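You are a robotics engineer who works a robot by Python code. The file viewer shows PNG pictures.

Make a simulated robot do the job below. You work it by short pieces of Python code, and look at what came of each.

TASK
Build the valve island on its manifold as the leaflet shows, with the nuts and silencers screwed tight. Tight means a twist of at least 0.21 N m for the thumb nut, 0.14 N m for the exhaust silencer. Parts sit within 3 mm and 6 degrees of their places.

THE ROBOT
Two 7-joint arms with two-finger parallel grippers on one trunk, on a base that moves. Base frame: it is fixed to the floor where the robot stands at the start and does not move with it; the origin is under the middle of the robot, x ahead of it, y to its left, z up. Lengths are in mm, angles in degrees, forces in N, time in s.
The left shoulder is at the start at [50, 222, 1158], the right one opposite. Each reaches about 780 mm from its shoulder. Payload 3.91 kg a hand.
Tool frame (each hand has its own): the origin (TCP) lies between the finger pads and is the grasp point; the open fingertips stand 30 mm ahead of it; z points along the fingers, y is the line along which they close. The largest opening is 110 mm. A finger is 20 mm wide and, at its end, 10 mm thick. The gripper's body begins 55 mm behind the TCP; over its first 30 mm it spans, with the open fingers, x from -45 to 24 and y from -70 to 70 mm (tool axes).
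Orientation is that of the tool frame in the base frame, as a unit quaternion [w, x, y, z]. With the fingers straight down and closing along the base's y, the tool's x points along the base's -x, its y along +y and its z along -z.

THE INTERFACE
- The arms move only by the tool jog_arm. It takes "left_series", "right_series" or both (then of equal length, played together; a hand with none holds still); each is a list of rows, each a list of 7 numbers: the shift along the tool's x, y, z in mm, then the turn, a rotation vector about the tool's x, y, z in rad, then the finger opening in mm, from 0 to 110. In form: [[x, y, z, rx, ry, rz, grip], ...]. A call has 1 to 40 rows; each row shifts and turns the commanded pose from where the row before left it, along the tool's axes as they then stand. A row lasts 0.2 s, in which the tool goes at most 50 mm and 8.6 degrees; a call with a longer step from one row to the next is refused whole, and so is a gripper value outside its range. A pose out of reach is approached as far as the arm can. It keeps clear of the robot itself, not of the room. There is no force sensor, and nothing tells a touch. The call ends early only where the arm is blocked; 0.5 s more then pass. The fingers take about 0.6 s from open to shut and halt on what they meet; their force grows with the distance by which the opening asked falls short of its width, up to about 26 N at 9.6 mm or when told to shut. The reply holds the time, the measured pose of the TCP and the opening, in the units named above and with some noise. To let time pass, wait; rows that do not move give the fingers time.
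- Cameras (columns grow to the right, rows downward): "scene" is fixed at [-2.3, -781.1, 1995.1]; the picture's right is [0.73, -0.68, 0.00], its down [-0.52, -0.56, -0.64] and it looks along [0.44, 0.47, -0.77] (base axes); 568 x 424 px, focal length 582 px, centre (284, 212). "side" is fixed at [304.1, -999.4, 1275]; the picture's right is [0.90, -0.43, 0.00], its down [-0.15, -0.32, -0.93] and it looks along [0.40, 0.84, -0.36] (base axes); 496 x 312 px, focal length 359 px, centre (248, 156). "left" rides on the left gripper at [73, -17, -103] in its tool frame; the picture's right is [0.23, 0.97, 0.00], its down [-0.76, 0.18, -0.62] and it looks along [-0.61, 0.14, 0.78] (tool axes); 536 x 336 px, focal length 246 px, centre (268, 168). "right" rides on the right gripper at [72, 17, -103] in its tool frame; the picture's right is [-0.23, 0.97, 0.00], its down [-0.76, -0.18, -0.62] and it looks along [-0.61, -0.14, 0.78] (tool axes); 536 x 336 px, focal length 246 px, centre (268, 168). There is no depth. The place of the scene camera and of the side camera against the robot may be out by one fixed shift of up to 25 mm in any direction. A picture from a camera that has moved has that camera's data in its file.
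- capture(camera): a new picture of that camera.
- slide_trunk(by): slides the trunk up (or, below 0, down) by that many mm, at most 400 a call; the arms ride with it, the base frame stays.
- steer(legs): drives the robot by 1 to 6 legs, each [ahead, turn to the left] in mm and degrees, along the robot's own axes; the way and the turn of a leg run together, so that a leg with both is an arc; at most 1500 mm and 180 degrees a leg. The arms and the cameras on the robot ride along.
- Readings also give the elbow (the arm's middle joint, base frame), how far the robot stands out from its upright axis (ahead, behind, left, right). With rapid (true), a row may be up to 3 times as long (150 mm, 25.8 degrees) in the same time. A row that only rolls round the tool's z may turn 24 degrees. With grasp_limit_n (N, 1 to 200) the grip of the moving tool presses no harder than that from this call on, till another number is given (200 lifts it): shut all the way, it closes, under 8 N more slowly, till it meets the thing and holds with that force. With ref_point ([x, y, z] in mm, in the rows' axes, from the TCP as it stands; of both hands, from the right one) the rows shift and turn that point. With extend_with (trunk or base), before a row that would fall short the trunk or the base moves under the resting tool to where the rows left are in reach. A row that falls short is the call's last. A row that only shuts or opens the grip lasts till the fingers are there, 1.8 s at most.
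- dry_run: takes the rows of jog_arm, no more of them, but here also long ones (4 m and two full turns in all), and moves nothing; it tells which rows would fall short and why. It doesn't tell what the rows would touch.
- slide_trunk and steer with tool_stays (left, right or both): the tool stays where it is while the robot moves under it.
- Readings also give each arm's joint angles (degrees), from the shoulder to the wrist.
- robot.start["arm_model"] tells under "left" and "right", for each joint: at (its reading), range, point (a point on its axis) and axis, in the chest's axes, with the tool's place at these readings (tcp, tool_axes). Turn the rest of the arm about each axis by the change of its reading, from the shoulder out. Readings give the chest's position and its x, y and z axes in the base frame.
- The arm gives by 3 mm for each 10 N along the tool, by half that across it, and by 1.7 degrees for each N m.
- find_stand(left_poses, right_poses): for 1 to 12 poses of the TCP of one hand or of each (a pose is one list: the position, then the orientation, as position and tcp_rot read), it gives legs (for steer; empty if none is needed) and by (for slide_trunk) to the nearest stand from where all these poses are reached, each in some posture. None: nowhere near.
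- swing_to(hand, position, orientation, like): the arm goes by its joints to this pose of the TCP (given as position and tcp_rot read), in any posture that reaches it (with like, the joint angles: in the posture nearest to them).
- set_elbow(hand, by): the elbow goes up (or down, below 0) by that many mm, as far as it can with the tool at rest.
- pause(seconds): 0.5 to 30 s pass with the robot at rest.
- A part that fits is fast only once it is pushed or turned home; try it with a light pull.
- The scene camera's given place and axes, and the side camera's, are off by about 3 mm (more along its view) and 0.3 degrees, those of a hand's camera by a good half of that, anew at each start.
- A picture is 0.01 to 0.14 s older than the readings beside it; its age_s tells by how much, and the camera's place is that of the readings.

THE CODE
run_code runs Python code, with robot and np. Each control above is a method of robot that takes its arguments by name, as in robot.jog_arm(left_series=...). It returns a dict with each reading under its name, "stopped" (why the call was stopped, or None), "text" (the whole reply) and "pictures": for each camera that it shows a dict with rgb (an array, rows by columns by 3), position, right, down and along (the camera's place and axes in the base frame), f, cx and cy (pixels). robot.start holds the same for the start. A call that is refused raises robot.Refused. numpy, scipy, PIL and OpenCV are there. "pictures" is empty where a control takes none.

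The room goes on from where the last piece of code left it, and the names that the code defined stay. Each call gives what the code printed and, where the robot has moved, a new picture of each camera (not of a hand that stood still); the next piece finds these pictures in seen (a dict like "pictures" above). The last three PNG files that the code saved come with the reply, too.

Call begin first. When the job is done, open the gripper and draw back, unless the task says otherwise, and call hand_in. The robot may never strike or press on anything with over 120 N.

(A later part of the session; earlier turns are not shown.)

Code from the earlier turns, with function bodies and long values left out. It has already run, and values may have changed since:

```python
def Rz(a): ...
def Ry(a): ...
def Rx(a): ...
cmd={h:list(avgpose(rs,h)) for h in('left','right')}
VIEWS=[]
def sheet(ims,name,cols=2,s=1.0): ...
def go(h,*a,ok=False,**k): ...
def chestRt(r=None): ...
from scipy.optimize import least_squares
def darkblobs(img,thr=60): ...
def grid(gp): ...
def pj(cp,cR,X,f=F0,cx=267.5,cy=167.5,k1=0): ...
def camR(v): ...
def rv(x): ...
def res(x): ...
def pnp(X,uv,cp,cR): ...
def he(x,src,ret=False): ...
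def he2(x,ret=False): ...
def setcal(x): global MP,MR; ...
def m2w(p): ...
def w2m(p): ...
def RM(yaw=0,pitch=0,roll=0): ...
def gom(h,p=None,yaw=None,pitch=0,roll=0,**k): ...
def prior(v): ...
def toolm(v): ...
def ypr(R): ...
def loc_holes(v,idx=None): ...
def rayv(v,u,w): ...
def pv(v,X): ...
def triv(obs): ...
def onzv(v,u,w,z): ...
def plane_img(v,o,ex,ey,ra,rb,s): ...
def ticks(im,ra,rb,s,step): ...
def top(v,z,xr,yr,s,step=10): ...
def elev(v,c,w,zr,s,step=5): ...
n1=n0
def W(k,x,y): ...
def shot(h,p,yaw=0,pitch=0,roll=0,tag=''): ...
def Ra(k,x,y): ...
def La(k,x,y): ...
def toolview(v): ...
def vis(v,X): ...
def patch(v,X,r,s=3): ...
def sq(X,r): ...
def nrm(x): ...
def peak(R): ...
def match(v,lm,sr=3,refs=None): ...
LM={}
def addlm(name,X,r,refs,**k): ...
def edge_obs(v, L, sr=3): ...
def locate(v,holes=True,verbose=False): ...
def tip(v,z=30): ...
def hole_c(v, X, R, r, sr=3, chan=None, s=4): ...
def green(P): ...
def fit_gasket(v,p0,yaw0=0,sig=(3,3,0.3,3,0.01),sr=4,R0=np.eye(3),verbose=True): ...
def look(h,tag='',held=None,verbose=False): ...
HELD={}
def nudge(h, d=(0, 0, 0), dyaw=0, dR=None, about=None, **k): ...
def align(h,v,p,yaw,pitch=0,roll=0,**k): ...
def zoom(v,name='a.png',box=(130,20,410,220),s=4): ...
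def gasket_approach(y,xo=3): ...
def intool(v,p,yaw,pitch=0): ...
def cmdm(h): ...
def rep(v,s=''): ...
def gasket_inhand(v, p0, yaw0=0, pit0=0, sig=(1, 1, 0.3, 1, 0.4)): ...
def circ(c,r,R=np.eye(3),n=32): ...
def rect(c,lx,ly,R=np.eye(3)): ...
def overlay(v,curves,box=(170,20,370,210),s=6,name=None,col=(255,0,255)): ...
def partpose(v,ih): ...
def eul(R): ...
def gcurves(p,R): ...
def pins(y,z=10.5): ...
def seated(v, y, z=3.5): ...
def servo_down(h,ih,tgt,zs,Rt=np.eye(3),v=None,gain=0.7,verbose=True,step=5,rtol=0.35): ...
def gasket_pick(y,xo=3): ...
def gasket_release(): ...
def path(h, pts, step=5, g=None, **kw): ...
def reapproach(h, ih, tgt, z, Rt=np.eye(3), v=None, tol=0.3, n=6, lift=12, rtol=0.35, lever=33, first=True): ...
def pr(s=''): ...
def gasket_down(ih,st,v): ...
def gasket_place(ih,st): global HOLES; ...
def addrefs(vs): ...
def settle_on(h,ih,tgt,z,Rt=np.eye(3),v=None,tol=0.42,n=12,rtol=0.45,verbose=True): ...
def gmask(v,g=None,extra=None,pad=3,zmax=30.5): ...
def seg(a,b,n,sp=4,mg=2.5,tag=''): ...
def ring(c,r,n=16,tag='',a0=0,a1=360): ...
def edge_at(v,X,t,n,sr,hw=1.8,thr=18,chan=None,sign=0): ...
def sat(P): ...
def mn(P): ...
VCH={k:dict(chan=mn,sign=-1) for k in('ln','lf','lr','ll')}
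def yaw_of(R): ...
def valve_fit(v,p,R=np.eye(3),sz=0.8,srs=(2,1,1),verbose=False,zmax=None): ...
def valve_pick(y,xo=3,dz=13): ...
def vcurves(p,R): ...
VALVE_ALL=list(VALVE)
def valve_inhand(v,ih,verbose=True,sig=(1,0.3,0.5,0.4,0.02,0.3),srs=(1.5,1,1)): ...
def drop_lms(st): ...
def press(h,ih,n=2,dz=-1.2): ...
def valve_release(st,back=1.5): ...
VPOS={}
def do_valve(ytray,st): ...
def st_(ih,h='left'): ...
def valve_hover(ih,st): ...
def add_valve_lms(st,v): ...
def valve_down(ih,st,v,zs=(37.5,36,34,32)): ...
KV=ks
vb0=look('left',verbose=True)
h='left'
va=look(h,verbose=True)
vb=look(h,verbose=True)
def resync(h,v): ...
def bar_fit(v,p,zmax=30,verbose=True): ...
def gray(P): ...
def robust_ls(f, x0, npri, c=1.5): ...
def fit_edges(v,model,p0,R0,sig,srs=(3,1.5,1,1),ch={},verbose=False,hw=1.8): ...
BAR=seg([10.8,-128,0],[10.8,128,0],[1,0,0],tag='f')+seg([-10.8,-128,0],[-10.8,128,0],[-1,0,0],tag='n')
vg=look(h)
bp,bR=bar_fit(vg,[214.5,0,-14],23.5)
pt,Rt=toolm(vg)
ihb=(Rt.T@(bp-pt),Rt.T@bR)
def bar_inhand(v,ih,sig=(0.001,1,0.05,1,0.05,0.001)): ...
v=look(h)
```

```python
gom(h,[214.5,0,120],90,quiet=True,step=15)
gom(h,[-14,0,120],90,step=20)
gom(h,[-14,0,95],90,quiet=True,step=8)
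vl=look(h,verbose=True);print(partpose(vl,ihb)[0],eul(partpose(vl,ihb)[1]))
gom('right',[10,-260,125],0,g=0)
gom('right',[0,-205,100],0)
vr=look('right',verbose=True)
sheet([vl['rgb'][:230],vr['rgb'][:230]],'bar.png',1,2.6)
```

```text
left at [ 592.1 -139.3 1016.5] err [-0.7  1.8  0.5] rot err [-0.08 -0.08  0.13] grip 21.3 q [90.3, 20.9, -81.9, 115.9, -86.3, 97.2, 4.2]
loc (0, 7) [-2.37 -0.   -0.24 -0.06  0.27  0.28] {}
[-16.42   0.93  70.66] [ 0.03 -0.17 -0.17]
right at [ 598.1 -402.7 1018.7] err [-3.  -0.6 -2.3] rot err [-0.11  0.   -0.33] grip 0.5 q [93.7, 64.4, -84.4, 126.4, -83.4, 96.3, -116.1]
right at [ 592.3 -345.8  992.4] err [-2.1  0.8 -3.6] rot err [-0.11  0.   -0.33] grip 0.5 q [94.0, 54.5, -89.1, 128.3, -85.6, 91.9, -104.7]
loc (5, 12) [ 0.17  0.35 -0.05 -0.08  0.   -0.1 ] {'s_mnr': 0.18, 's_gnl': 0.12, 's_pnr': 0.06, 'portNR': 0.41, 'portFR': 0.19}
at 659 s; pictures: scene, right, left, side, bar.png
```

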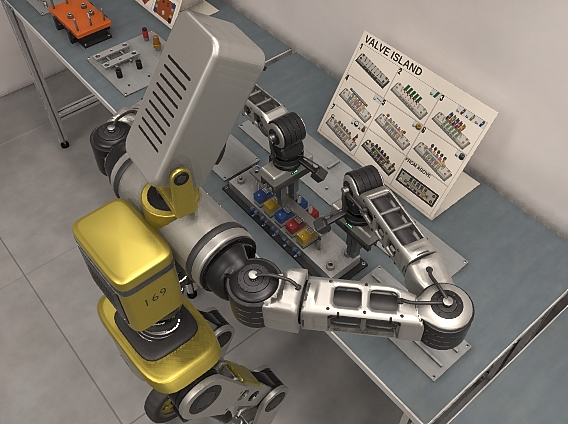

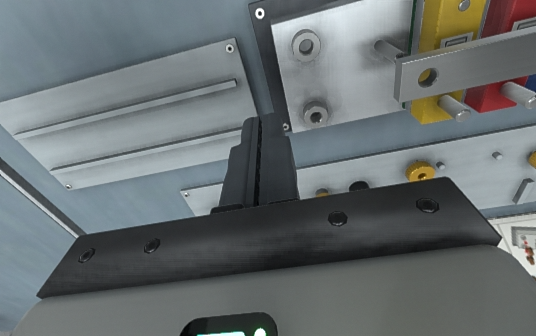

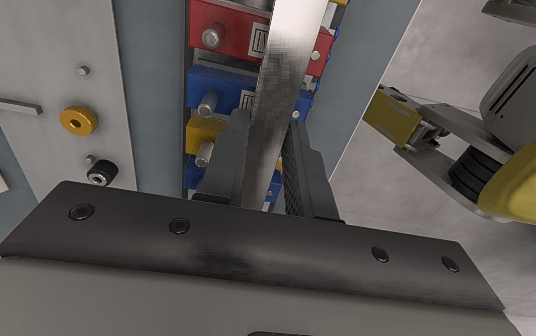

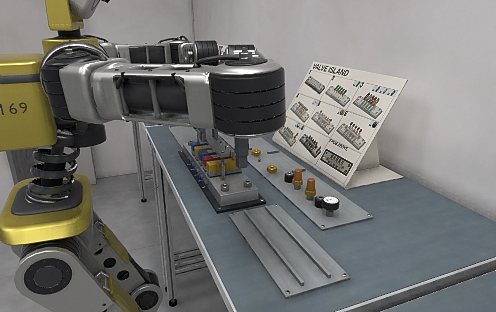

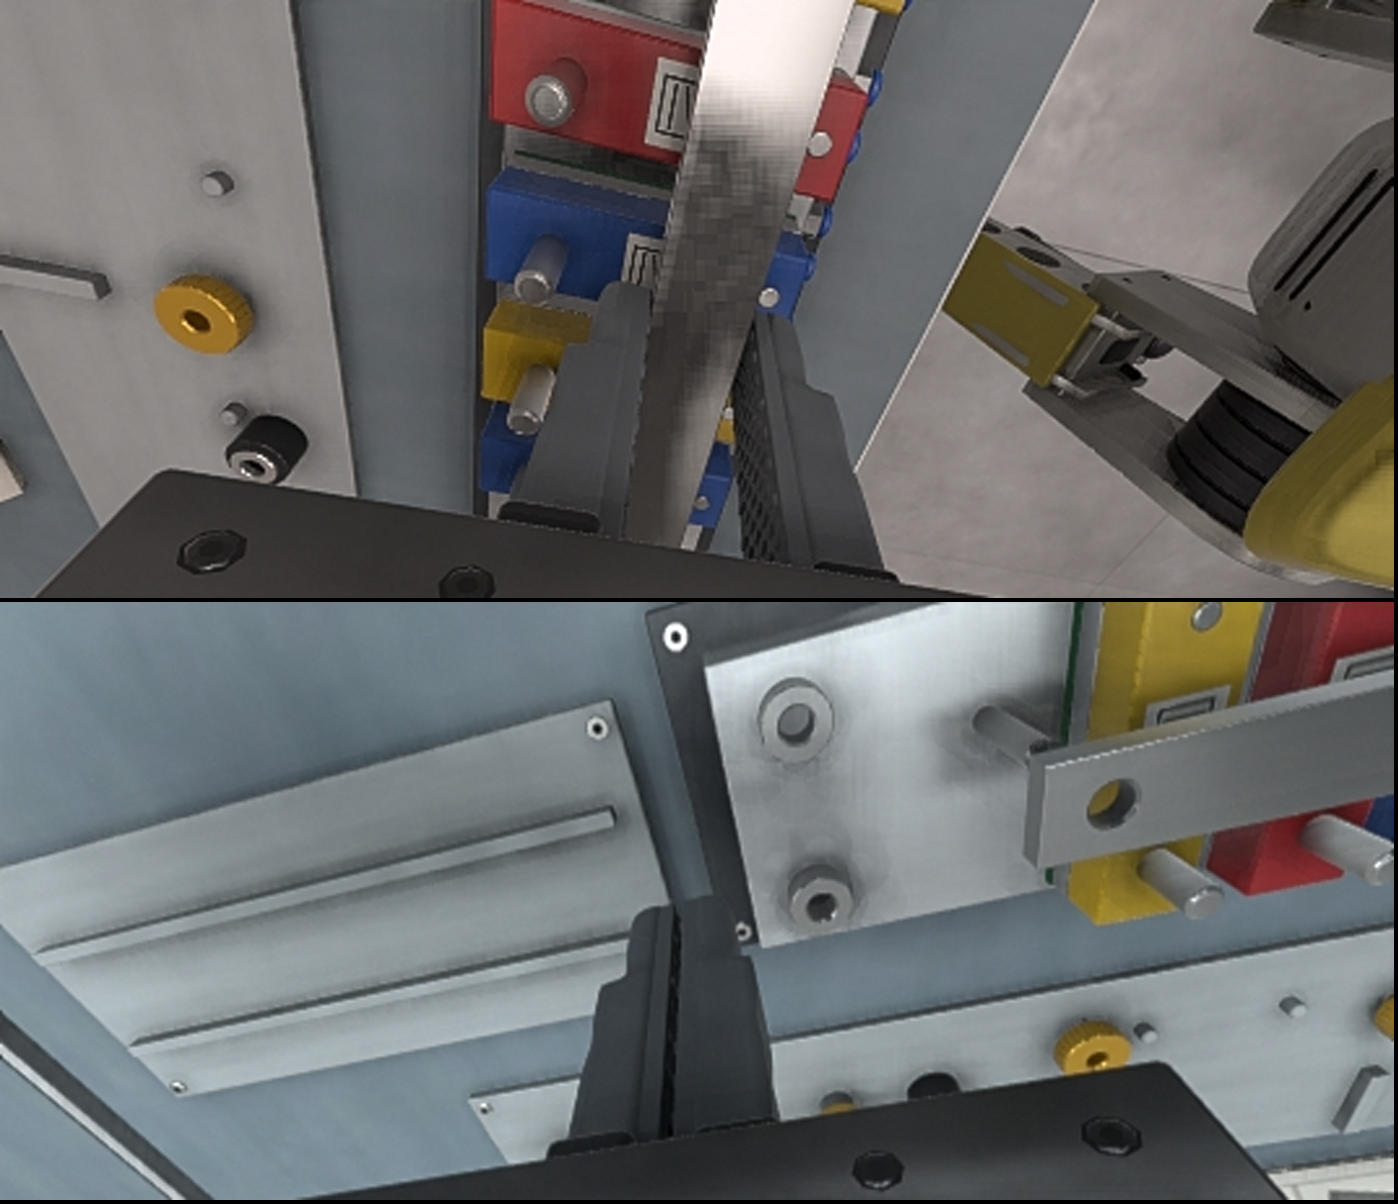

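```python
for st in range(1,6):
    y=80-40*(st-1);o=[]
    for w in KV:
        w['mask']=gmask(w,pad=1)
        r_=fit_edges(w,[m for m in VALVE_ALL if m[3] not in('r','l')],[0.3,y,32.1],np.eye(3),(1,1,0.05,0.01,0.01,0.01),ch=VCH,srs=(1.5,1))
        if r_ and r_[2]>10:o.append(r_[0])
    print(st,VPOS[st],np.array(o))
ims=[top(w,55,(15,38),(-95,95),9,5) for w in KV]+[top(vr,55,(15,38),(-95,95),9,5),top(vl,55,(15,38),(-95,95),9,5)]
sheet(ims,'tubes.png',1)
```

```text
1 [ 0.31 80.05 32.06] [[ 0.55 81.23 32.1 ]
 [ 0.48 80.48 32.09]
 [ 0.48 80.   32.1 ]]
2 [ 0.08 39.91 32.37] [[ 0.39 40.81 32.1 ]
 [ 0.32 40.17 32.1 ]
 [ 0.37 40.   32.1 ]]
3 [ 0.69  0.18 31.79] [[ 0.59  0.48 32.1 ]
 [ 0.51 -0.03 32.09]
 [ 0.59  1.44 32.1 ]]
4 [  0.57 -40.34  31.67] [[  0.55 -40.11  32.09]
 [  0.4  -40.49  32.1 ]
 [  0.51 -39.15  32.1 ]]
5 [  0.2  -80.03  32.02] [[  0.2  -80.69  32.1 ]
 [  0.11 -80.93  32.1 ]
 [  0.15 -79.71  32.1 ]]
at 659 s; pictures: tubes.png
```

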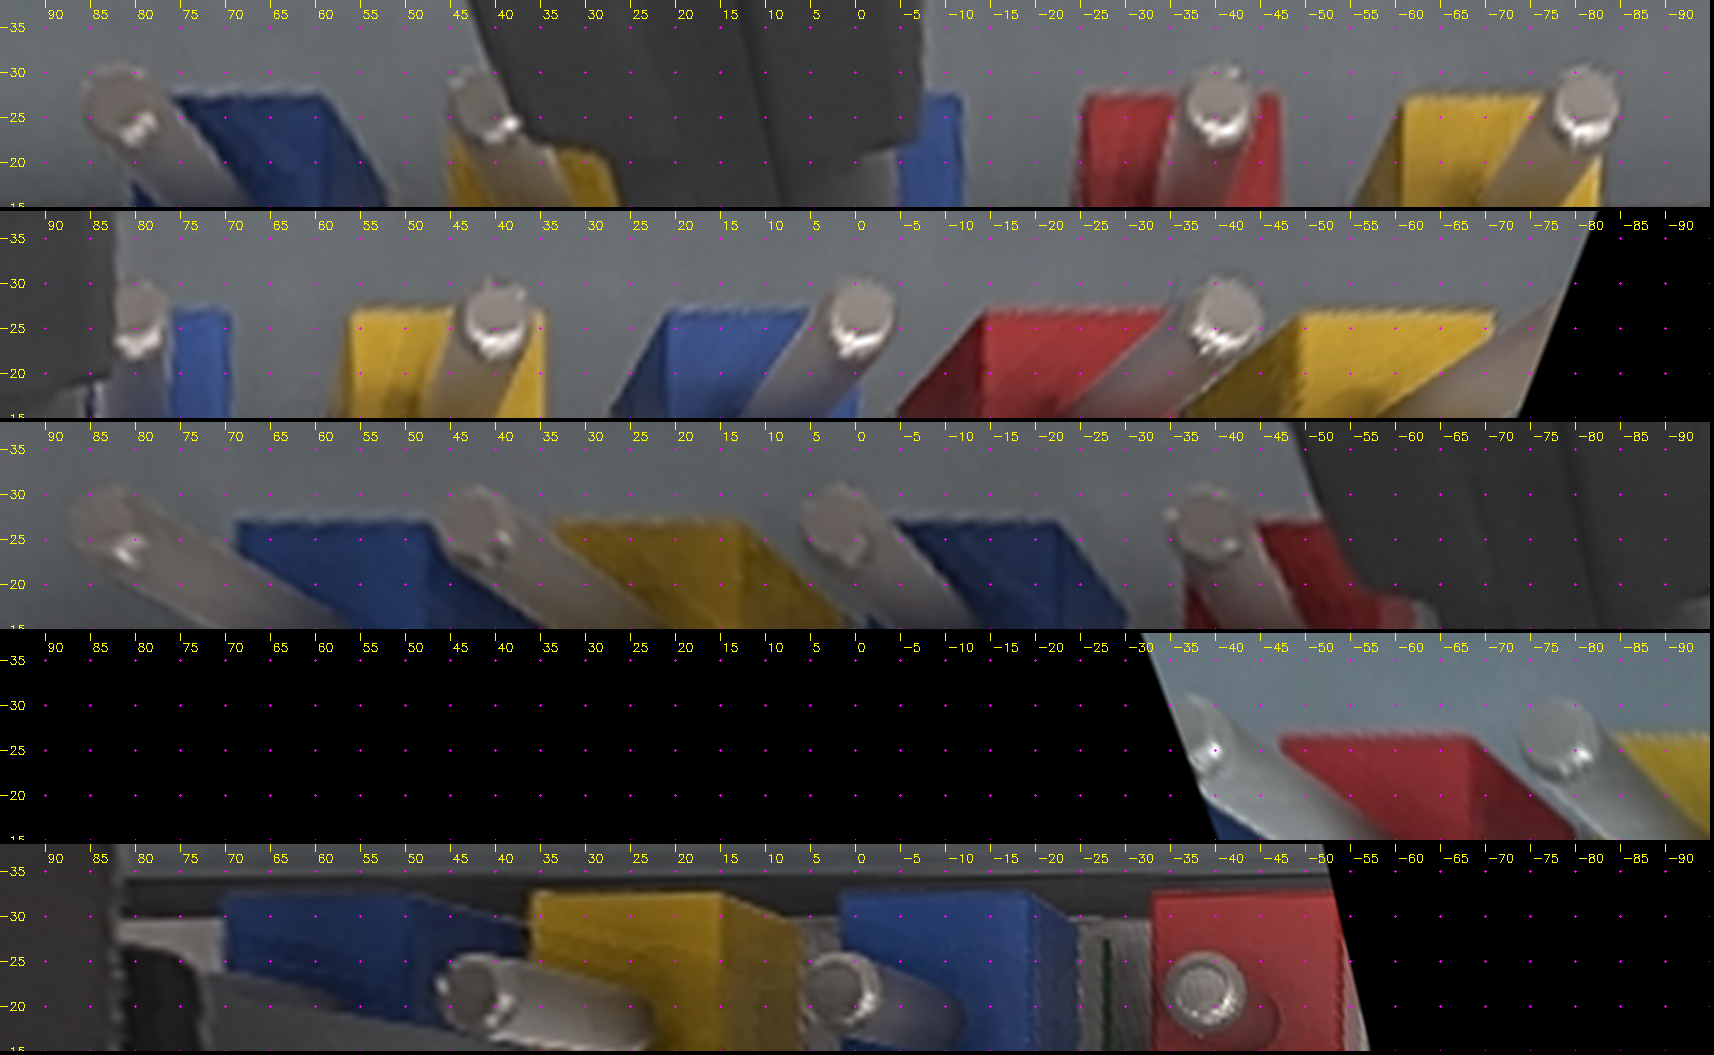

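```python
VP={1:[0.45,80.1],2:[0.3,39.95],3:[0.58,0.2],4:[0.48,-40.35],5:[0.17,-80.0]}
BOX={}
for st,(x,y) in VP.items():
    BOX['v%d'%st]=([x-41.6,y-12.2,0],[x+41.6,y+12.2,31.6]);BOX['t%d'%st]=([x+21,y-4.5,32],[x+30,y+4.5,56.3])
for s in(-1,1):BOX['stud%d'%s]=([-18.5,s*114-4.5,0],[-9.5,s*114+4.5,54])
BOX['man']=([-45.5,-189.5,-27],[45.3,189.5,-0.5])
def occluded(cam,X,skip=()):
    X=np.atleast_2d(X);d=cam-X;d=np.where(np.abs(d)<1e-9,1e-9,d)
    for k,(lo,hi) in BOX.items():
        if k in skip:continue
        t0=(np.array(lo)-X)/d;t1=(np.array(hi)-X)/d
        a=np.minimum(t0,t1).max(1);b=np.maximum(t0,t1).min(1)
        if ((a<b)&(b>0.002)&(a<1)).any():return True
    return False
def build_model():
    Mo=[]
    for st,(x,y) in VP.items():
        for a,t,n,tag in VALVE_ALL:Mo.append((a+[x,y,32.1 if tag[0]!='l' or tag=='l' else 32.2],t,n,tag))
    Mo+=seg([-45.88,-188,0],[-45.88,188,0],[1,0,0],8,3,'mn')+seg([45.66,-188,0],[45.66,188,0],[1,0,0],8,3,'mf')
    return Mo
MODEL=build_model()
MCH=dict(VCH);MCH['mn']=dict(chan=gray,sign=1);MCH['mf']=dict(chan=gray,sign=-1)
def locate(v,holes=True,verbose=False):
    cp,cR=prior(v);v['mp'],v['mR']=cp,cR;v.pop('mask',None)
    for it in range(3):
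        X=[];U=[];S=[];names=[]
        for k,l in LM.items():
            if occluded(v['mp'],sq(l['X'],l['r']*0.7),l.get('skip',())):continue
            m=match(v,l,4 if it==0 else 2)
            if m:X.append(l['X']);U.append(m[0]);S.append(l.get('sig',0.25));names.append(k)
        EX=[];EU=[];ET=[];tg=[];offs=[]
        for a,t,n,tag in MODEL:
            pts=np.array([a+n*1.0,a-n*1.0,a+t*2,a-t*2])
            if not vis(v,pts) or occluded(v['mp'],pts+[0,0,0.3]):continue
            if tag in('l','r','near','far'):
                # a crease seen at a grazing angle is unreliable
                s_=(v['mp']-a)@n
                if 0<s_<14:continue
            o=edge_at(v,a,t,n,(2.5,1.5,1)[it],**MCH.get(tag,{}))
            if o is not None:EX.append(a);EU.append(pv(v,a+n*o));ET.append(t);tg.append(tag);offs.append(o)
        X,U,S,EX,EU,ET=[np.array(a,float) for a in(X,U,S,EX,EU,ET)]
        def f(d):
            p=cp+d[:3];R=rv(d[3:]/200)@cR;out=[np.zeros(1)]
            if len(X):out.append(((pj(p,R,X)-U)/S[:,None]).ravel())
            if len(EX):
                a=pj(p,R,EX);t=pj(p,R,EX+ET)-a;t/=np.linalg.norm(t,axis=1)[:,None]
                out.append(((EU-a)[:,0]*t[:,1]-(EU-a)[:,1]*t[:,0])/0.6)
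            return np.concatenate(out+[d[:3]/0.8,d[3:]/0.4])
        s=robust_ls(f,np.zeros(6) if it==0 else s.x,6)
        v['mp']=cp+s.x[:3];v['mR']=rv(s.x[3:]/200)@cR
    v['nlm']=(len(X),len(EX));v['loc']=len(X)>=4 or len(EX)>40
    tg=np.array(tg);offs=np.array(offs)
    if verbose:print('loc',v['nlm'],s.x,{n:float(np.round(np.linalg.norm(pv(v,x)-u),2)) for n,x,u in zip(names,X,U)},{str(k):(int((tg==k).sum()),float(np.round(np.median(offs[tg==k]),2))) for k in sorted(set(tg))})
    return v
for w in KV+[vr,vl]:
    a=tip(w);locate(w,verbose=True);print(tip(w)-a)
print(partpose(vl,ihb)[0],eul(partpose(vl,ihb)[1]))
```

```text
loc (15, 322) [-0.26 -0.89 -0.13  0.9  -0.51  0.3 ] {'s_gfl': 1.72, 's_mnl': 0.53, 's_vnr': 0.31, 's_vfr': 0.25, 's_pnl': 0.27, 'portFR': 1.33, 'portG': 0.73, 'plug': 0.62, 'fit0': 0.71, 'fit1': 0.56, 'lab1': 1.06, 'lab2': 0.26, 'lab3': 0.19, 'lab4': 0.08, 'lab5': 0.85} {'far': (3, -0.37), 'l': (81, -0.4), 'lf': (16, -0.27), 'll': (30, 0.14), 'ln': (20, 0.04), 'lr': (30, -0.32), 'mf': (16, -0.38), 'mn': (31, 0.12), 'near': (19, -0.14), 'r': (76, -0.32)}
[ 0.25 -0.41 -1.08]
loc (12, 278) [-0.11 -0.71 -0.23  0.87 -0.62  0.32] {'s_mnl': 0.04, 's_vnr': 0.06, 's_vfr': 0.16, 's_pnl': 0.18, 'p1': 0.64, 'p2': 0.48, 'portG': 0.18, 'plug': 0.16, 'lab1': 0.15, 'lab2': 0.18, 'lab3': 0.27, 'lab4': 0.12} {'far': (6, -0.29), 'l': (82, -0.42), 'lf': (17, -0.24), 'll': (29, 0.04), 'ln': (17, 0.01), 'lr': (24, -0.21), 'mf': (4, -0.23), 'mn': (20, 0.06), 'near': (11, -0.17), 'r': (68, -0.43)}
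[ 0.18 -0.29 -0.24]
loc (14, 295) [-0.13 -0.43 -1.13 -0.21 -0.18 -0.21] {'s_gfl': 0.38, 's_pnr': 0.52, 'portNR': 0.4, 'portFR': 0.33, 'fit0': 1.62, 'fit1': 1.31, 'fit2': 1.13, 'fit3': 0.95, 'fit4': 1.17, 'lab1': 1.55, 'lab2': 1.32, 'lab3': 1.03, 'lab4': 0.87, 'lab5': 0.49} {'far': (4, -0.54), 'l': (68, -0.34), 'lf': (16, -0.24), 'll': (29, 0.31), 'ln': (20, 0.05), 'lr': (29, -0.33), 'mf': (16, -0.37), 'mn': (38, 0.21), 'near': (19, -0.2), 'r': (56, -0.23)}
[ 0.29 -0.38 -0.98]
loc (5, 45) [ 0.2   0.02 -1.24 -0.07 -0.25 -0.36] {'s_mnr': 0.38, 's_gnl': 0.1, 's_pnr': 0.29, 'portNR': 1.13, 'portFR': 0.63} {'far': (3, -0.31), 'l': (7, -0.13), 'll': (1, 0.42), 'ln': (6, 0.03), 'lr': (1, -0.52), 'mf': (12, -0.26), 'mn': (6, 0.17), 'r': (9, -0.16)}
[ 0.17 -0.42 -1.09]
loc (1, 42) [ 1.38 -1.   -0.51 -0.2  -0.33 -0.06] {'p2': 1.63} {'far': (5, 0.27), 'l': (12, -0.12), 'lf': (6, -0.15), 'mf': (1, 0.77), 'near': (6, 0.14), 'r': (12, -0.11)}
[ 4.26 -1.06 -0.36]
[-12.18  -0.13  70.3 ] [-0.06 -0.21 -0.34]
at 659 s; pictures: none, as the robot has not moved
```

```python
for st in range(1,6):LM.pop('lab%d'%st,None)
MAN=[m for m in MODEL if m[3] in('mn','mf')]
MODEL=MAN
i5=[i for i,w in enumerate(VIEWS) if w is KV[0]][0]
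CV=KV+[VIEWS[i5-1],vr,vb0]
for w in CV:
    for l in LM.values():l['refs']=[x for x in l['refs'] if not any(x is k for k in CV)]
for w in CV:locate(w,verbose=True)
def vmodel(hl,hw,l0,l1,ly):
    M=seg([-hl,-hw,0],[-hl,hw,0],[-1,0,0],tag='near')+seg([hl,-hw,0],[hl,hw,0],[1,0,0],tag='far')+seg([-42,-hw,0],[42,-hw,0],[0,-1,0],tag='r')+seg([-42,hw,0],[42,hw,0],[0,1,0],tag='l')
    return M+seg([l0,-9,0.1],[l0,9,0.1],[-1,0,0],3,2,'ln')+seg([l1,-9,0.1],[l1,9,0.1],[1,0,0],3,2,'lf')+seg([-18,-ly,0.1],[6,-ly,0.1],[0,-1,0],3,2,'lr')+seg([-18,ly,0.1],[6,ly,0.1],[0,1,0],3,2,'ll')
x=np.r_[33,41.7,12.15,-18,6.1,9,np.ravel([[VP[s][0],VP[s][1],0] for s in range(1,6)])]
def allpts(x):
    m=vmodel(41.7,12.15,-18,6.1,9);A=np.array([a for a,_,_,_ in m]);T=np.array([a for _,a,_,_ in m]);N=np.array([a for _,_,a,_ in m]);tg=[a[3] for a in m]
    dd={'near':x[1]-41.7,'far':x[1]-41.7,'r':x[2]-12.15,'l':x[2]-12.15,'ln':-18-x[3],'lf':x[4]-6.1,'lr':x[5]-9,'ll':x[5]-9}
    A=A+N*np.array([dd[t] for t in tg])[:,None];o=[[],[],[]]
    for s in range(5):
        R=Rz(x[8+3*s]);o[0].append(A@R.T+[x[6+3*s],x[7+3*s],x[0]]);o[1].append(T@R.T);o[2].append(N@R.T)
    return [np.vstack(a) for a in o]+[tg*5]
for it in range(2):
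    A,T,N,tg=allpts(x);OBSV=[]
    for w in CV:
        w['mask']=gmask(w,pad=2);idx=[];U=[]
        for i,(a,t,n,tag) in enumerate(zip(A,T,N,tg)):
            pts=np.array([a+n,a-n,a+t*2,a-t*2])
            if w is vr and a[0]<0:continue
            if not vis(w,pts) or occluded(w['mp'],pts+[0,0,0.3]):continue
            if tag in('l','r','near','far') and 0<(w['mp']-a)@n<14:continue
            o=edge_at(w,a,t,n,1.5,**VCH.get(tag,{}))
            if o is not None:idx.append(i);U.append(pv(w,a+n*o))
        OBSV.append((np.array(idx,int),np.array(U).reshape(-1,2)))
    x0=x.copy()
    def f(x):
        A,T,N,_=allpts(x);out=[]
        for w,(idx,U) in zip(CV,OBSV):
            a=pv(w,A[idx]);t=pv(w,A[idx]+T[idx]*0.3)-a;t/=np.linalg.norm(t,axis=1)[:,None];out.append(((U-a)[:,0]*t[:,1]-(U-a)[:,1]*t[:,0])/0.3)
        return np.concatenate(out+[(x-x0)/2])
    s=robust_ls(f,x,len(x));x=s.x;print(x[:6],x[6:].reshape(5,3),[len(o[0]) for o in OBSV],np.median(np.abs(s.fun))*0.3)
XV=x
```

```text
loc (10, 47) [-0.43  0.12  1.09  0.21 -0.37 -0.  ] {'s_gfl': 0.13, 's_mnl': 0.27, 's_vnr': 0.08, 's_vfr': 0.17, 's_pnl': 0.24, 'portFR': 0.09, 'portG': 0.05, 'plug': 0.19, 'fit0': 0.02, 'fit1': 0.03} {'mf': (16, -0.03), 'mn': (31, 0.03)}
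loc (8, 24) [-0.15 -0.01  0.72  0.15 -0.47  0.19] {'s_mnl': 0.18, 's_vnr': 0.02, 's_vfr': 0.24, 's_pnl': 0.12, 'p1': 0.15, 'p2': 0.14, 'portG': 0.11, 'plug': 0.17} {'mf': (4, -0.05), 'mn': (20, 0.01)}
loc (11, 55) [-0.48  0.02 -0.16 -0.12 -0.27 -0.12] {'s_gfl': 0.07, 's_vfr': 0.14, 's_pnr': 0.08, 'portNR': 0.05, 'portFR': 0.12, 'plug': 0.26, 'fit0': 0.03, 'fit1': 0.18, 'fit2': 0.17, 'fit3': 0.06, 'fit4': 0.7} {'mf': (17, -0.03), 'mn': (38, 0.03)}
loc (7, 41) [-0.32  0.21  0.58 -0.22 -0.16 -0.04] {'s_gfl': 0.17, 's_vfr': 0.09, 'portFR': 0.23, 'fit0': 0.04, 'fit1': 0.18, 'fit2': 0.15, 'fit3': 0.13} {'mf': (12, -0.1), 'mn': (29, 0.06)}
loc (5, 19) [ 0.17  0.2  -0.07  0.03  0.    0.02] {'s_mnr': 0.15, 's_gnl': 0.12, 's_pnr': 0.05, 'portNR': 0.45, 'portFR': 0.2} {'mf': (12, 0.04), 'mn': (7, 0.02)}
loc (5, 14) [-0.72 -0.48  1.    0.16 -0.18 -0.1 ] {'s_vfr': 0.84, 'p1': 0.13, 'p5': 0.46, 'p6': 0.37, 'p7': 0.15} {'mf': (14, 0.17)}
[ 33.95  41.47  12.1  -17.82   6.35   9.11] [[ -0.33  80.2    0.22]
 [ -0.48  40.26   0.23]
 [ -0.26   0.33   0.14]
 [ -0.32 -39.86   0.  ]
 [ -0.67 -79.89   0.15]] [275, 261, 245, 228, 12, 36] 0.16704326223436364
[ 33.99  41.48  12.1  -17.84   6.33   9.12] [[ -0.32  80.17   0.18]
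 [ -0.46  40.26   0.23]
 [ -0.27   0.34   0.16]
 [ -0.32 -39.81   0.1 ]
 [ -0.66 -79.88   0.16]] [278, 258, 249, 250, 15, 36] 0.16292998745281367
at 659 s; pictures: none, as the robot has not moved
```

```python
A,T,N,tg=allpts(XV);VMOD=list(zip(A,T,N,tg));MODEL=VMOD+MAN
VP={s+1:XV[6+3*s:8+3*s].copy() for s in range(5)}
for st,(x,y) in VP.items():
    BOX['v%d'%st]=([x-41.2,y-11.9,0],[x+41.2,y+11.9,33.6]);BOX['t%d'%st]=([x+21.5,y-4.5,34],[x+30.5,y+4.5,56.3])
addrefs(CV)
for w in KV+[vl]:
    a=tip(w);locate(w,verbose=True);print(tip(w)-a)
print(partpose(vl,ihb)[0],eul(partpose(vl,ihb)[1]))
vr['held']=None
MODEL=MAN;locate(vr);MODEL=VMOD+MAN
BEND=ring([0,-114,0],4.9,16,'hole')+seg([-10.8,-128,0],[-10.8,-70,0],[-1,0,0],tag='n')+seg([10.8,-128,0],[10.8,-70,0],[1,0,0],tag='f')+seg([-10.8,-127.8,0],[10.8,-127.8,0],[0,-1,0],tag='e')
p,R=partpose(vl,ihb)
q,Rq,n=fit_edges(vr,BEND,p,R,(2,2,0.4,0.2,0.05,0.05),verbose=True,hw=1,srs=(2,1.5,1))
sheet([top(vr,p[2],(-35,10),(-135,-65),12,5),overlay(vr,[rect(q,21.6,255.6,Rq),circ(q+Rq@[0,-114,0],4.9),circ([-14,-114,0],4)],box=(360,20,536,120),s=6)],'bar.png',1)
```

```text
loc (10, 324) [-0.46  0.16  1.02  0.18 -0.4  -0.  ] {'s_gfl': 0.16, 's_mnl': 0.26, 's_vnr': 0.05, 's_vfr': 0.2, 's_pnl': 0.28, 'portFR': 0.05, 'portG': 0.11, 'plug': 0.24, 'fit0': 0.05, 'fit1': 0.02} {'far': (5, 0.07), 'l': (81, -0.07), 'lf': (16, -0.03), 'll': (30, 0.1), 'ln': (20, 0.03), 'lr': (30, -0.07), 'mf': (15, -0.03), 'mn': (31, 0.03), 'near': (19, -0.03), 'r': (77, 0.0)}
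[-0.01  0.02 -0.06]
loc (8, 282) [-0.23 -0.12  0.64  0.26 -0.51  0.12] {'s_mnl': 0.18, 's_vnr': 0.01, 's_vfr': 0.27, 's_pnl': 0.12, 'p1': 0.21, 'p2': 0.21, 'portG': 0.04, 'plug': 0.11} {'far': (10, 0.15), 'l': (82, -0.05), 'lf': (17, 0.0), 'll': (29, -0.01), 'ln': (16, 0.01), 'lr': (24, -0.01), 'mf': (4, -0.07), 'mn': (20, -0.0), 'near': (12, -0.02), 'r': (68, -0.02)}
[-0.06 -0.07 -0.05]
loc (11, 307) [-0.42 -0.15 -0.   -0.01 -0.18 -0.13] {'s_gfl': 0.11, 's_vfr': 0.08, 's_pnr': 0.16, 'portNR': 0.17, 'portFR': 0.27, 'plug': 0.43, 'fit0': 0.16, 'fit1': 0.25, 'fit2': 0.25, 'fit3': 0.23, 'fit4': 0.71} {'far': (11, -0.02), 'l': (71, -0.05), 'lf': (16, 0.04), 'll': (29, 0.19), 'ln': (20, 0.05), 'lr': (29, -0.12), 'mf': (16, -0.0), 'mn': (38, 0.05), 'near': (19, 0.01), 'r': (58, 0.29)}
[ 0.01 -0.11  0.14]
loc (1, 51) [ 0.61 -0.25 -0.07 -0.03 -0.35  0.03] {'p2': 0.92} {'far': (12, 0.19), 'l': (12, 0.14), 'lf': (6, -0.04), 'mf': (2, 0.03), 'mn': (1, 0.71), 'near': (6, 0.14), 'r': (12, 0.1)}
[-0.79  0.85  0.49]
[-12.97   0.72  70.79] [-0.04 -0.16 -0.34]
fit [-12.76   0.58  71.27] [-0.19 -0.01 -0.01] 46 rms 0.59 {'e': (4, -0.08), 'f': (13, 0.07), 'hole': (16, 0.02), 'n': (13, 0.12)}
at 659 s; pictures: bar.png
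```

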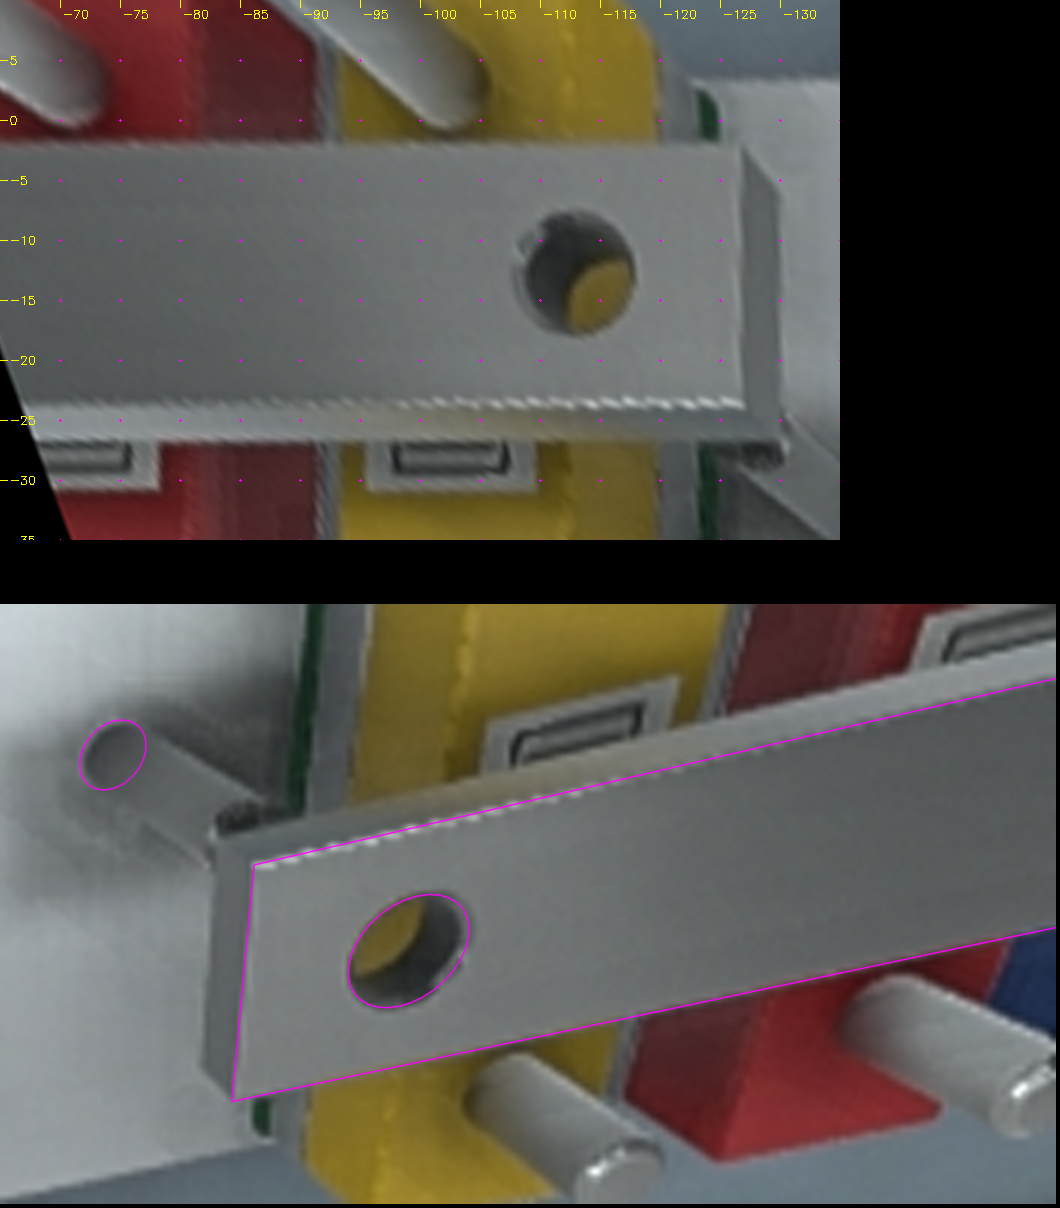

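```python
vl=settle_on(h,ihb,[-14.1,-0.1],65,rtol=0.6,tol=0.4)
def rcheck(vl):
    global MODEL
    M_=MODEL;MODEL=MAN;vr=look('right');MODEL=M_
    p,R=partpose(vl,ihb)
    q,Rq,n=fit_edges(vr,BEND,p,R,(2,2,0.3,0.2,0.05,0.05),hw=1,srs=(2,1.5,1));print('  right hole',q+Rq@[0,-114,0],'left hole',p+R@[0,114,0]);return vr
vr=rcheck(vl);ims=[vr['rgb'][20:130,340:500]]
p,R=partpose(vl,ihb);z0=cmdm(h)[0][2]-p[2]
for z in(61,59,56,53):
    nudge(h,[0,0,z-(cmdm(h)[0][2]-z0)],step=2);vl=look(h);p,R=partpose(vl,ihb);print(z,p,eul(R),vl['nlm'],vl['g']);vr=rcheck(vl);ims.append(vr['rgb'][20:130,340:500])
    if p[2]-z>1.8:break
sheet(ims,'bar.png',3,3.6)
```

```text
appr 0 err [1.12 0.86 5.79] [-0.04 -0.15 -0.34] (1, 53)
 appr 1 err [ 0.33 -0.25  0.06] [-0.01 -0.22 -0.24] (1, 55)
  right hole [ -14.09 -114.62   65.76] left hole [-13.76 113.65  64.62]
61 [-13.87  -0.26  60.94] [-0.05 -0.13 -0.28] (1, 59) 21.3
  right hole [ -13.92 -114.38   61.56] left hole [-13.76 113.74  60.68]
59 [-13.68  -0.31  59.13] [-0.04 -0.12 -0.23] (1, 61) 21.3
  right hole [ -13.97 -114.49   59.68] left hole [-13.6  113.69  58.89]
56 [-13.6    0.25  55.78] [-0.03 -0.15 -0.29] (1, 56) 21.3
  right hole [ -13.57 -113.89   56.47] left hole [-13.53 114.25  55.47]
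53 [-13.95  -0.46  53.13] [ 0.02 -0.14 -0.28] (1, 55) 21.3
  right hole [ -13.99 -114.52   53.9 ] left hole [-13.98 113.54  52.86]
at 669 s; pictures: scene, left, side, bar.png
```

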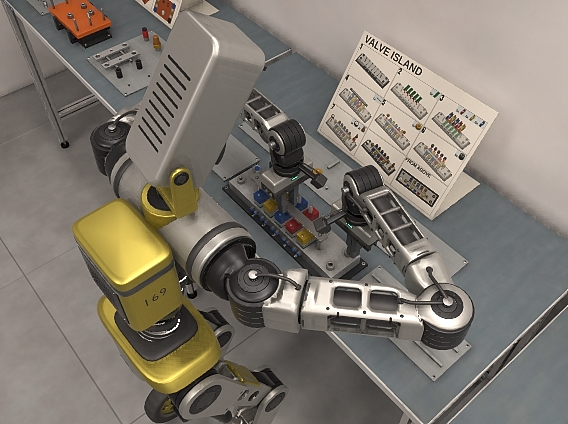

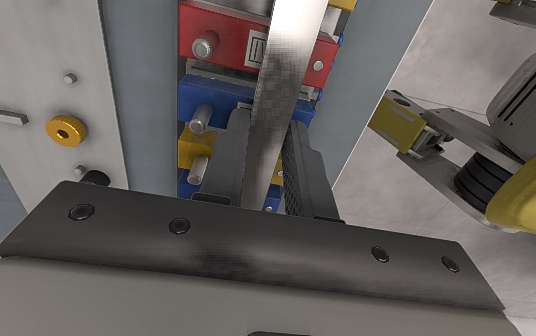

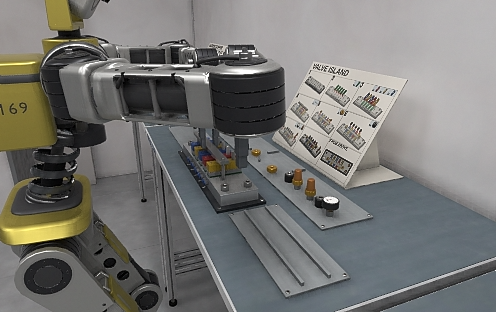

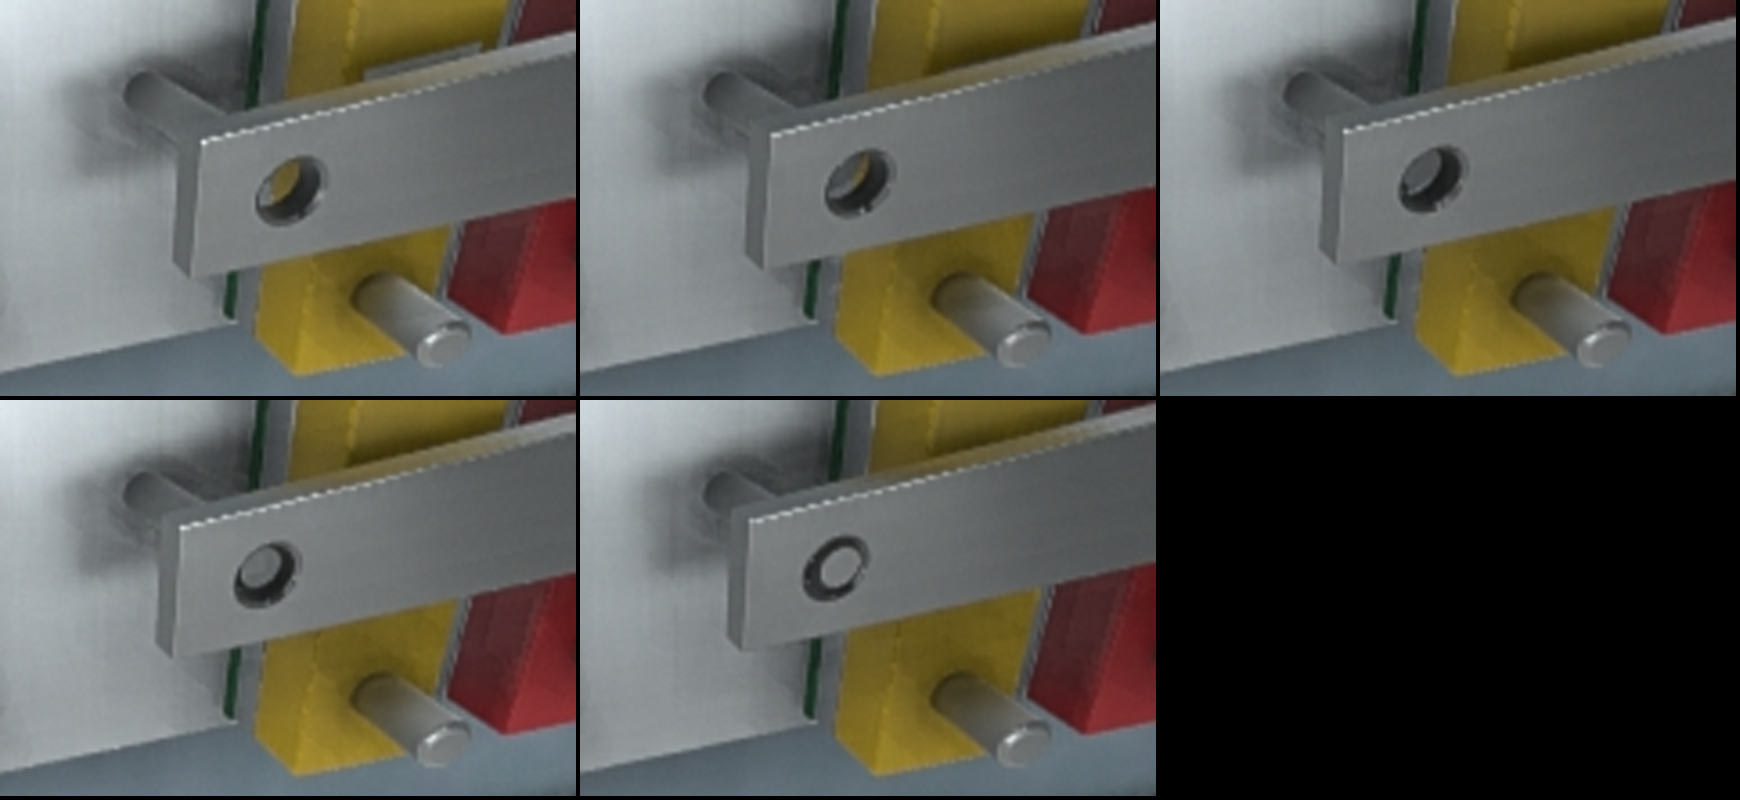

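```python
for z in(49,45,42.6):
    nudge(h,[0,0,z-(cmdm(h)[0][2]-z0)],step=2);vl=look(h);p,R=partpose(vl,ihb);print(z,p,eul(R),vl['nlm'],vl['g']);vr=rcheck(vl)
    assert p[2]-z<1.8
go(h,g=28,quiet=True);HELD[h]=None
nudge(h,[0,0,20],step=5);nudge(h,[0,0,45])
BOX['bar']=([-25,-128,34],[-3,128,41.7])
vr=look('right')
gom('right',[30,-300,130],0,quiet=True)
gom(h,[-5,0,125],0,g=0,quiet=True);v1=look(h,verbose=True)
gom(h,[-5,80,115],0,quiet=True);v2=look(h,verbose=True)
BAR2=seg([10.8,-128,0],[10.8,128,0],[1,0,0],tag='f')+seg([-10.8,-128,0],[-10.8,128,0],[-1,0,0],tag='n')+seg([-10.8,-127.8,0],[10.8,-127.8,0],[0,-1,0],tag='e')+seg([-10.8,127.8,0],[10.8,127.8,0],[0,1,0],tag='e2')
for w in(v1,v2,vr):fit_edges(w,BAR2,[-14,0,42],np.eye(3),(1,1,1,0.3,0.3,0.01),verbose=True,srs=(1.5,1))
sheet([v1['rgb'][:200],v2['rgb'][:200]],'bar.png',1,2.6)
```

```text
49 [-13.76  -0.35  49.38] [-0.03 -0.14 -0.3 ] (1, 51) 21.3
  right hole [ -13.96 -114.4    50.16] left hole [-13.7  113.65  49.1 ]
45 [-13.72  -0.4   45.36] [-0.03 -0.14 -0.29] (1, 56) 21.3
  right hole [ -14.18 -114.47   46.16] left hole [-13.65 113.6   45.08]
42.6 [-13.53  -0.42  43.18] [-0.05 -0.1  -0.22] (1, 53) 21.3
  right hole [ -14.13 -114.47   43.91] left hole [-13.42 113.58  42.97]
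loc (13, 168) [-0.99 -0.01  0.75  0.18 -0.5  -0.08] {'s_gfl': 0.26, 's_mnl': 0.09, 's_vnr': 0.27, 's_vfr': 0.34, 's_pnl': 0.1, 'p5': 0.34, 'p6': 0.4, 'p7': 0.28, 'portFR': 0.1, 'portG': 0.11, 'plug': 0.09, 'fit0': 0.08, 'fit1': 0.12} {'far': (6, -0.01), 'l': (36, -0.09), 'lf': (20, -0.05), 'll': (3, 0.1), 'lr': (4, -0.08), 'mf': (17, 0.04), 'mn': (31, 0.01), 'near': (18, -0.01), 'r': (33, -0.04)}
loc (9, 141) [ 0.42  0.19  0.67 -0.15 -0.06  0.03] {'s_mnl': 0.12, 's_vnr': 0.13, 's_vfr': 0.06, 's_pnl': 0.23, 'p1': 0.4, 'p2': 0.1, 'portG': 0.15, 'plug': 0.03, 'fit0': 0.34} {'far': (10, 0.13), 'l': (37, -0.09), 'lf': (16, -0.04), 'mf': (9, -0.04), 'mn': (22, -0.01), 'near': (12, -0.0), 'r': (35, -0.08)}
fit [-14.47   1.2   44.3 ] [-0.09 -0.19 -0.  ] 110 rms 0.31 {'e': (4, -0.03), 'f': (44, 0.07), 'n': (62, 0.03)}
fit [-14.67  -1.18  44.78] [-0.06 -0.14 -0.  ] 103 rms 0.42 {'e2': (1, -0.06), 'f': (52, 0.0), 'n': (50, 0.01)}
fit [-14.3   -1.02  43.88] [-0.16 -0.11 -0.  ] 41 rms 0.34 {'e': (4, 0.0), 'f': (19, 0.04), 'n': (18, 0.02)}
at 683 s; pictures: scene, right, left, side, bar.png
```

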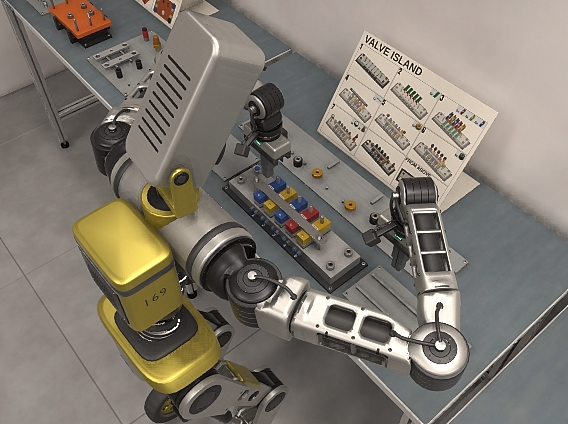

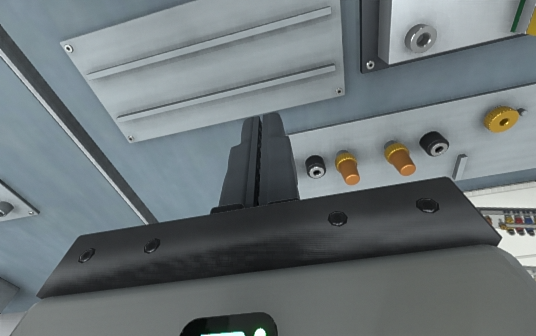

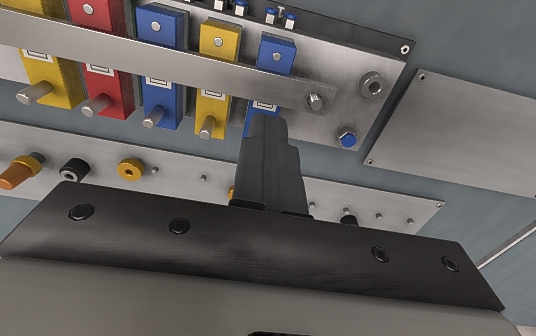

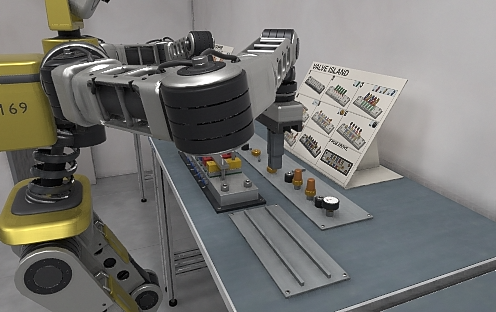

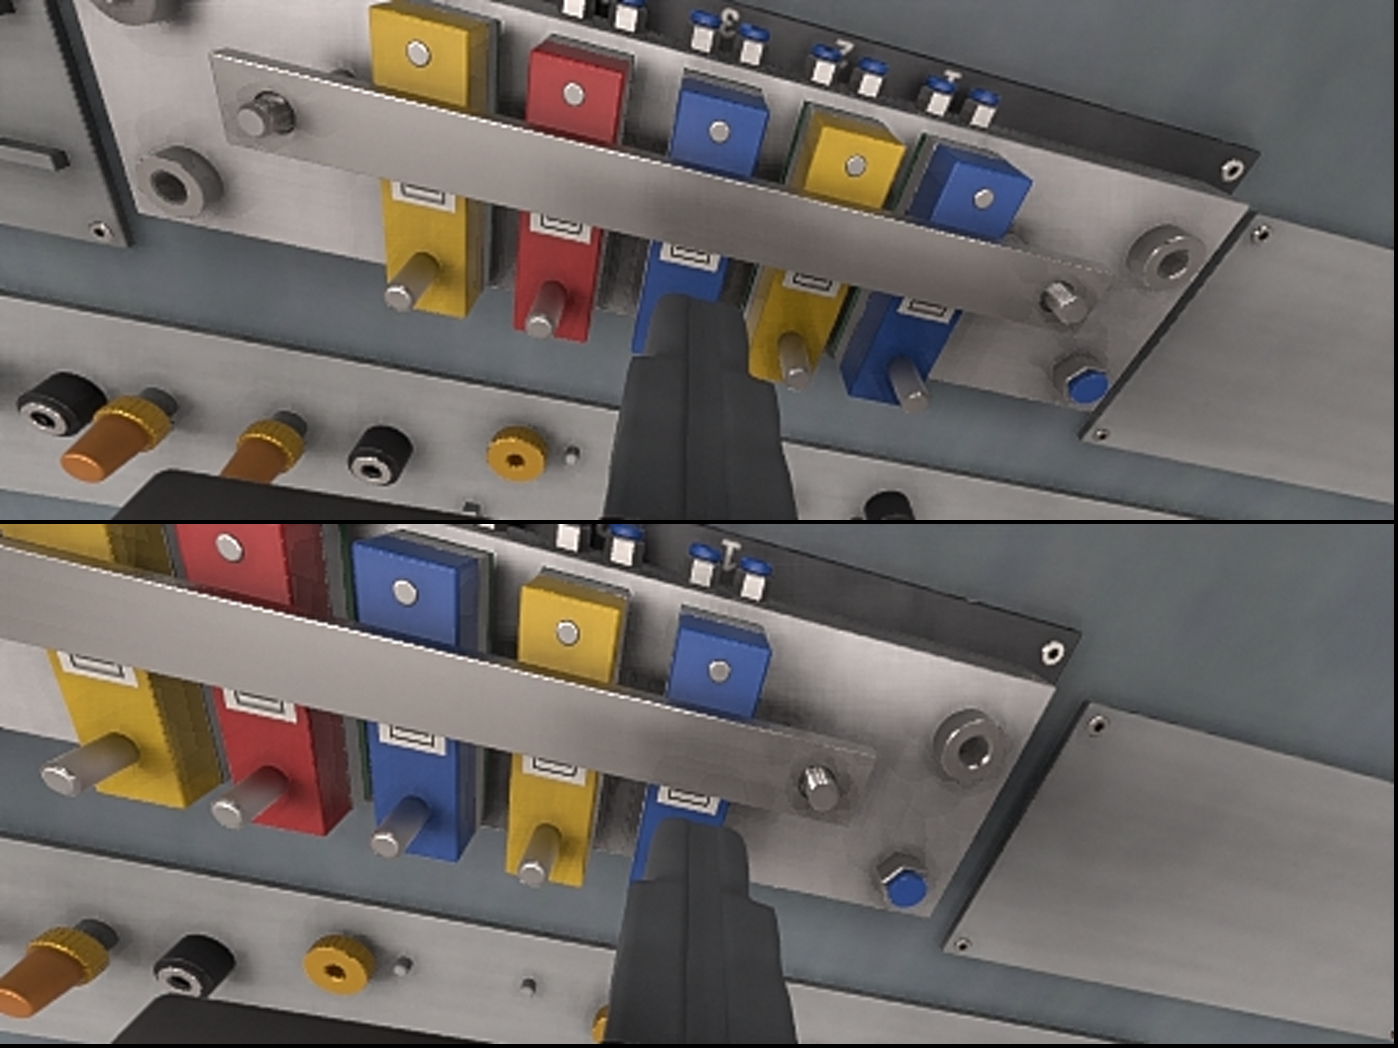

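```python
a,b,c_=VIEWS[n1+3],VIEWS[n1+4],VIEWS[n1+5]
sheet([elev(b,[144,-56],22,(-40,0),10),elev(c_,[156,78.7],22,(-40,0),10),elev(a,[162,-122.6],22,(-40,5),10),elev(c_,[162,-122.6],22,(-40,5),10)],'e1.png',4)
sheet([elev(b,[159.7,-169.3],20,(-40,30),10),elev(c_,[159.7,-169.3],20,(-40,30),10),elev(b,[159.9,-229.5],20,(-40,30),10),elev(a,[159.8,-309.9],28,(-40,30),10)],'e2.png',4)
```

```text
at 683 s; pictures: e1.png
```

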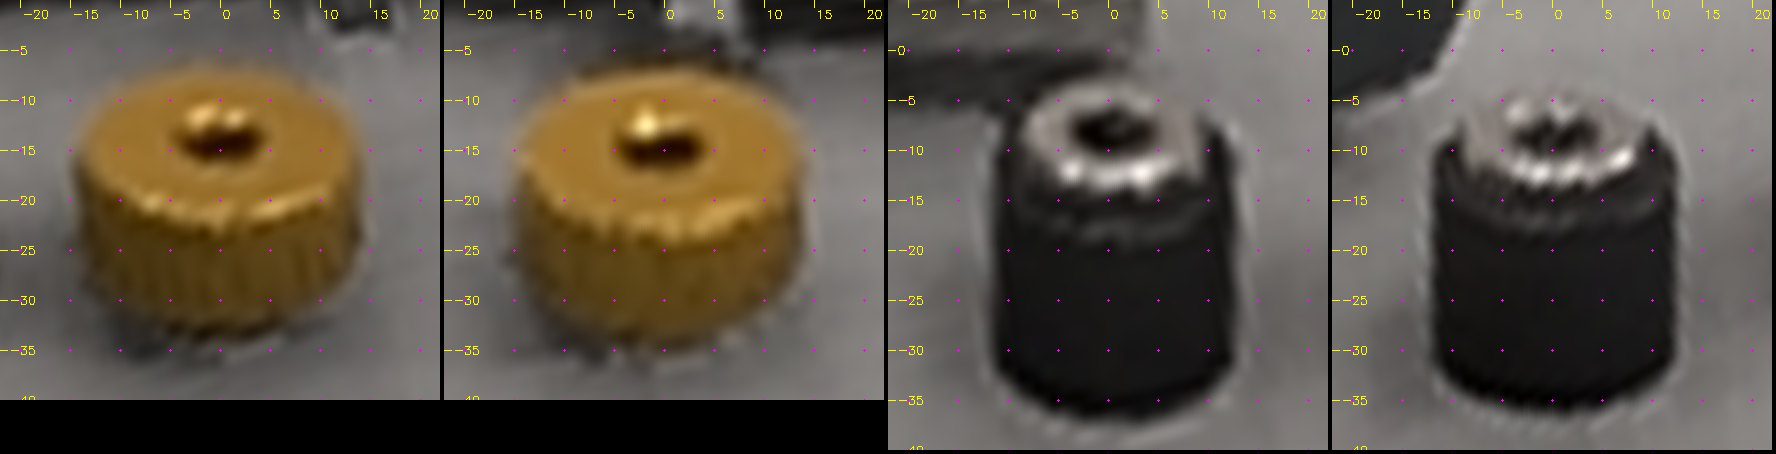

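```python
sheet([elev(b,[159.7,-169.3],20,(-40,30),9),elev(c_,[159.7,-169.3],20,(-40,30),9),elev(b,[159.9,-229.5],20,(-40,30),9),elev(a,[159.8,-309.9],28,(-40,30),9)],'e3.png',2)
gom(h,[60,80,130],0,g=44,quiet=True)
gom(h,[156,78.7,35],0,quiet=True);v=look(h,verbose=True)
sheet([top(v,-14.3,(130,180),(55,105),12,5),elev(v,[156,78.7],25,(-45,5),12)],'n1.png')
```

```text
loc (4, 0) [ 0.38  0.22  0.66  0.07 -0.13  0.11] {'p1': 0.15, 'p2': 0.15, 'p5': 0.23, 'p6': 0.12} {}
at 686 s; pictures: scene, left, side, e3.png, n1.png
```

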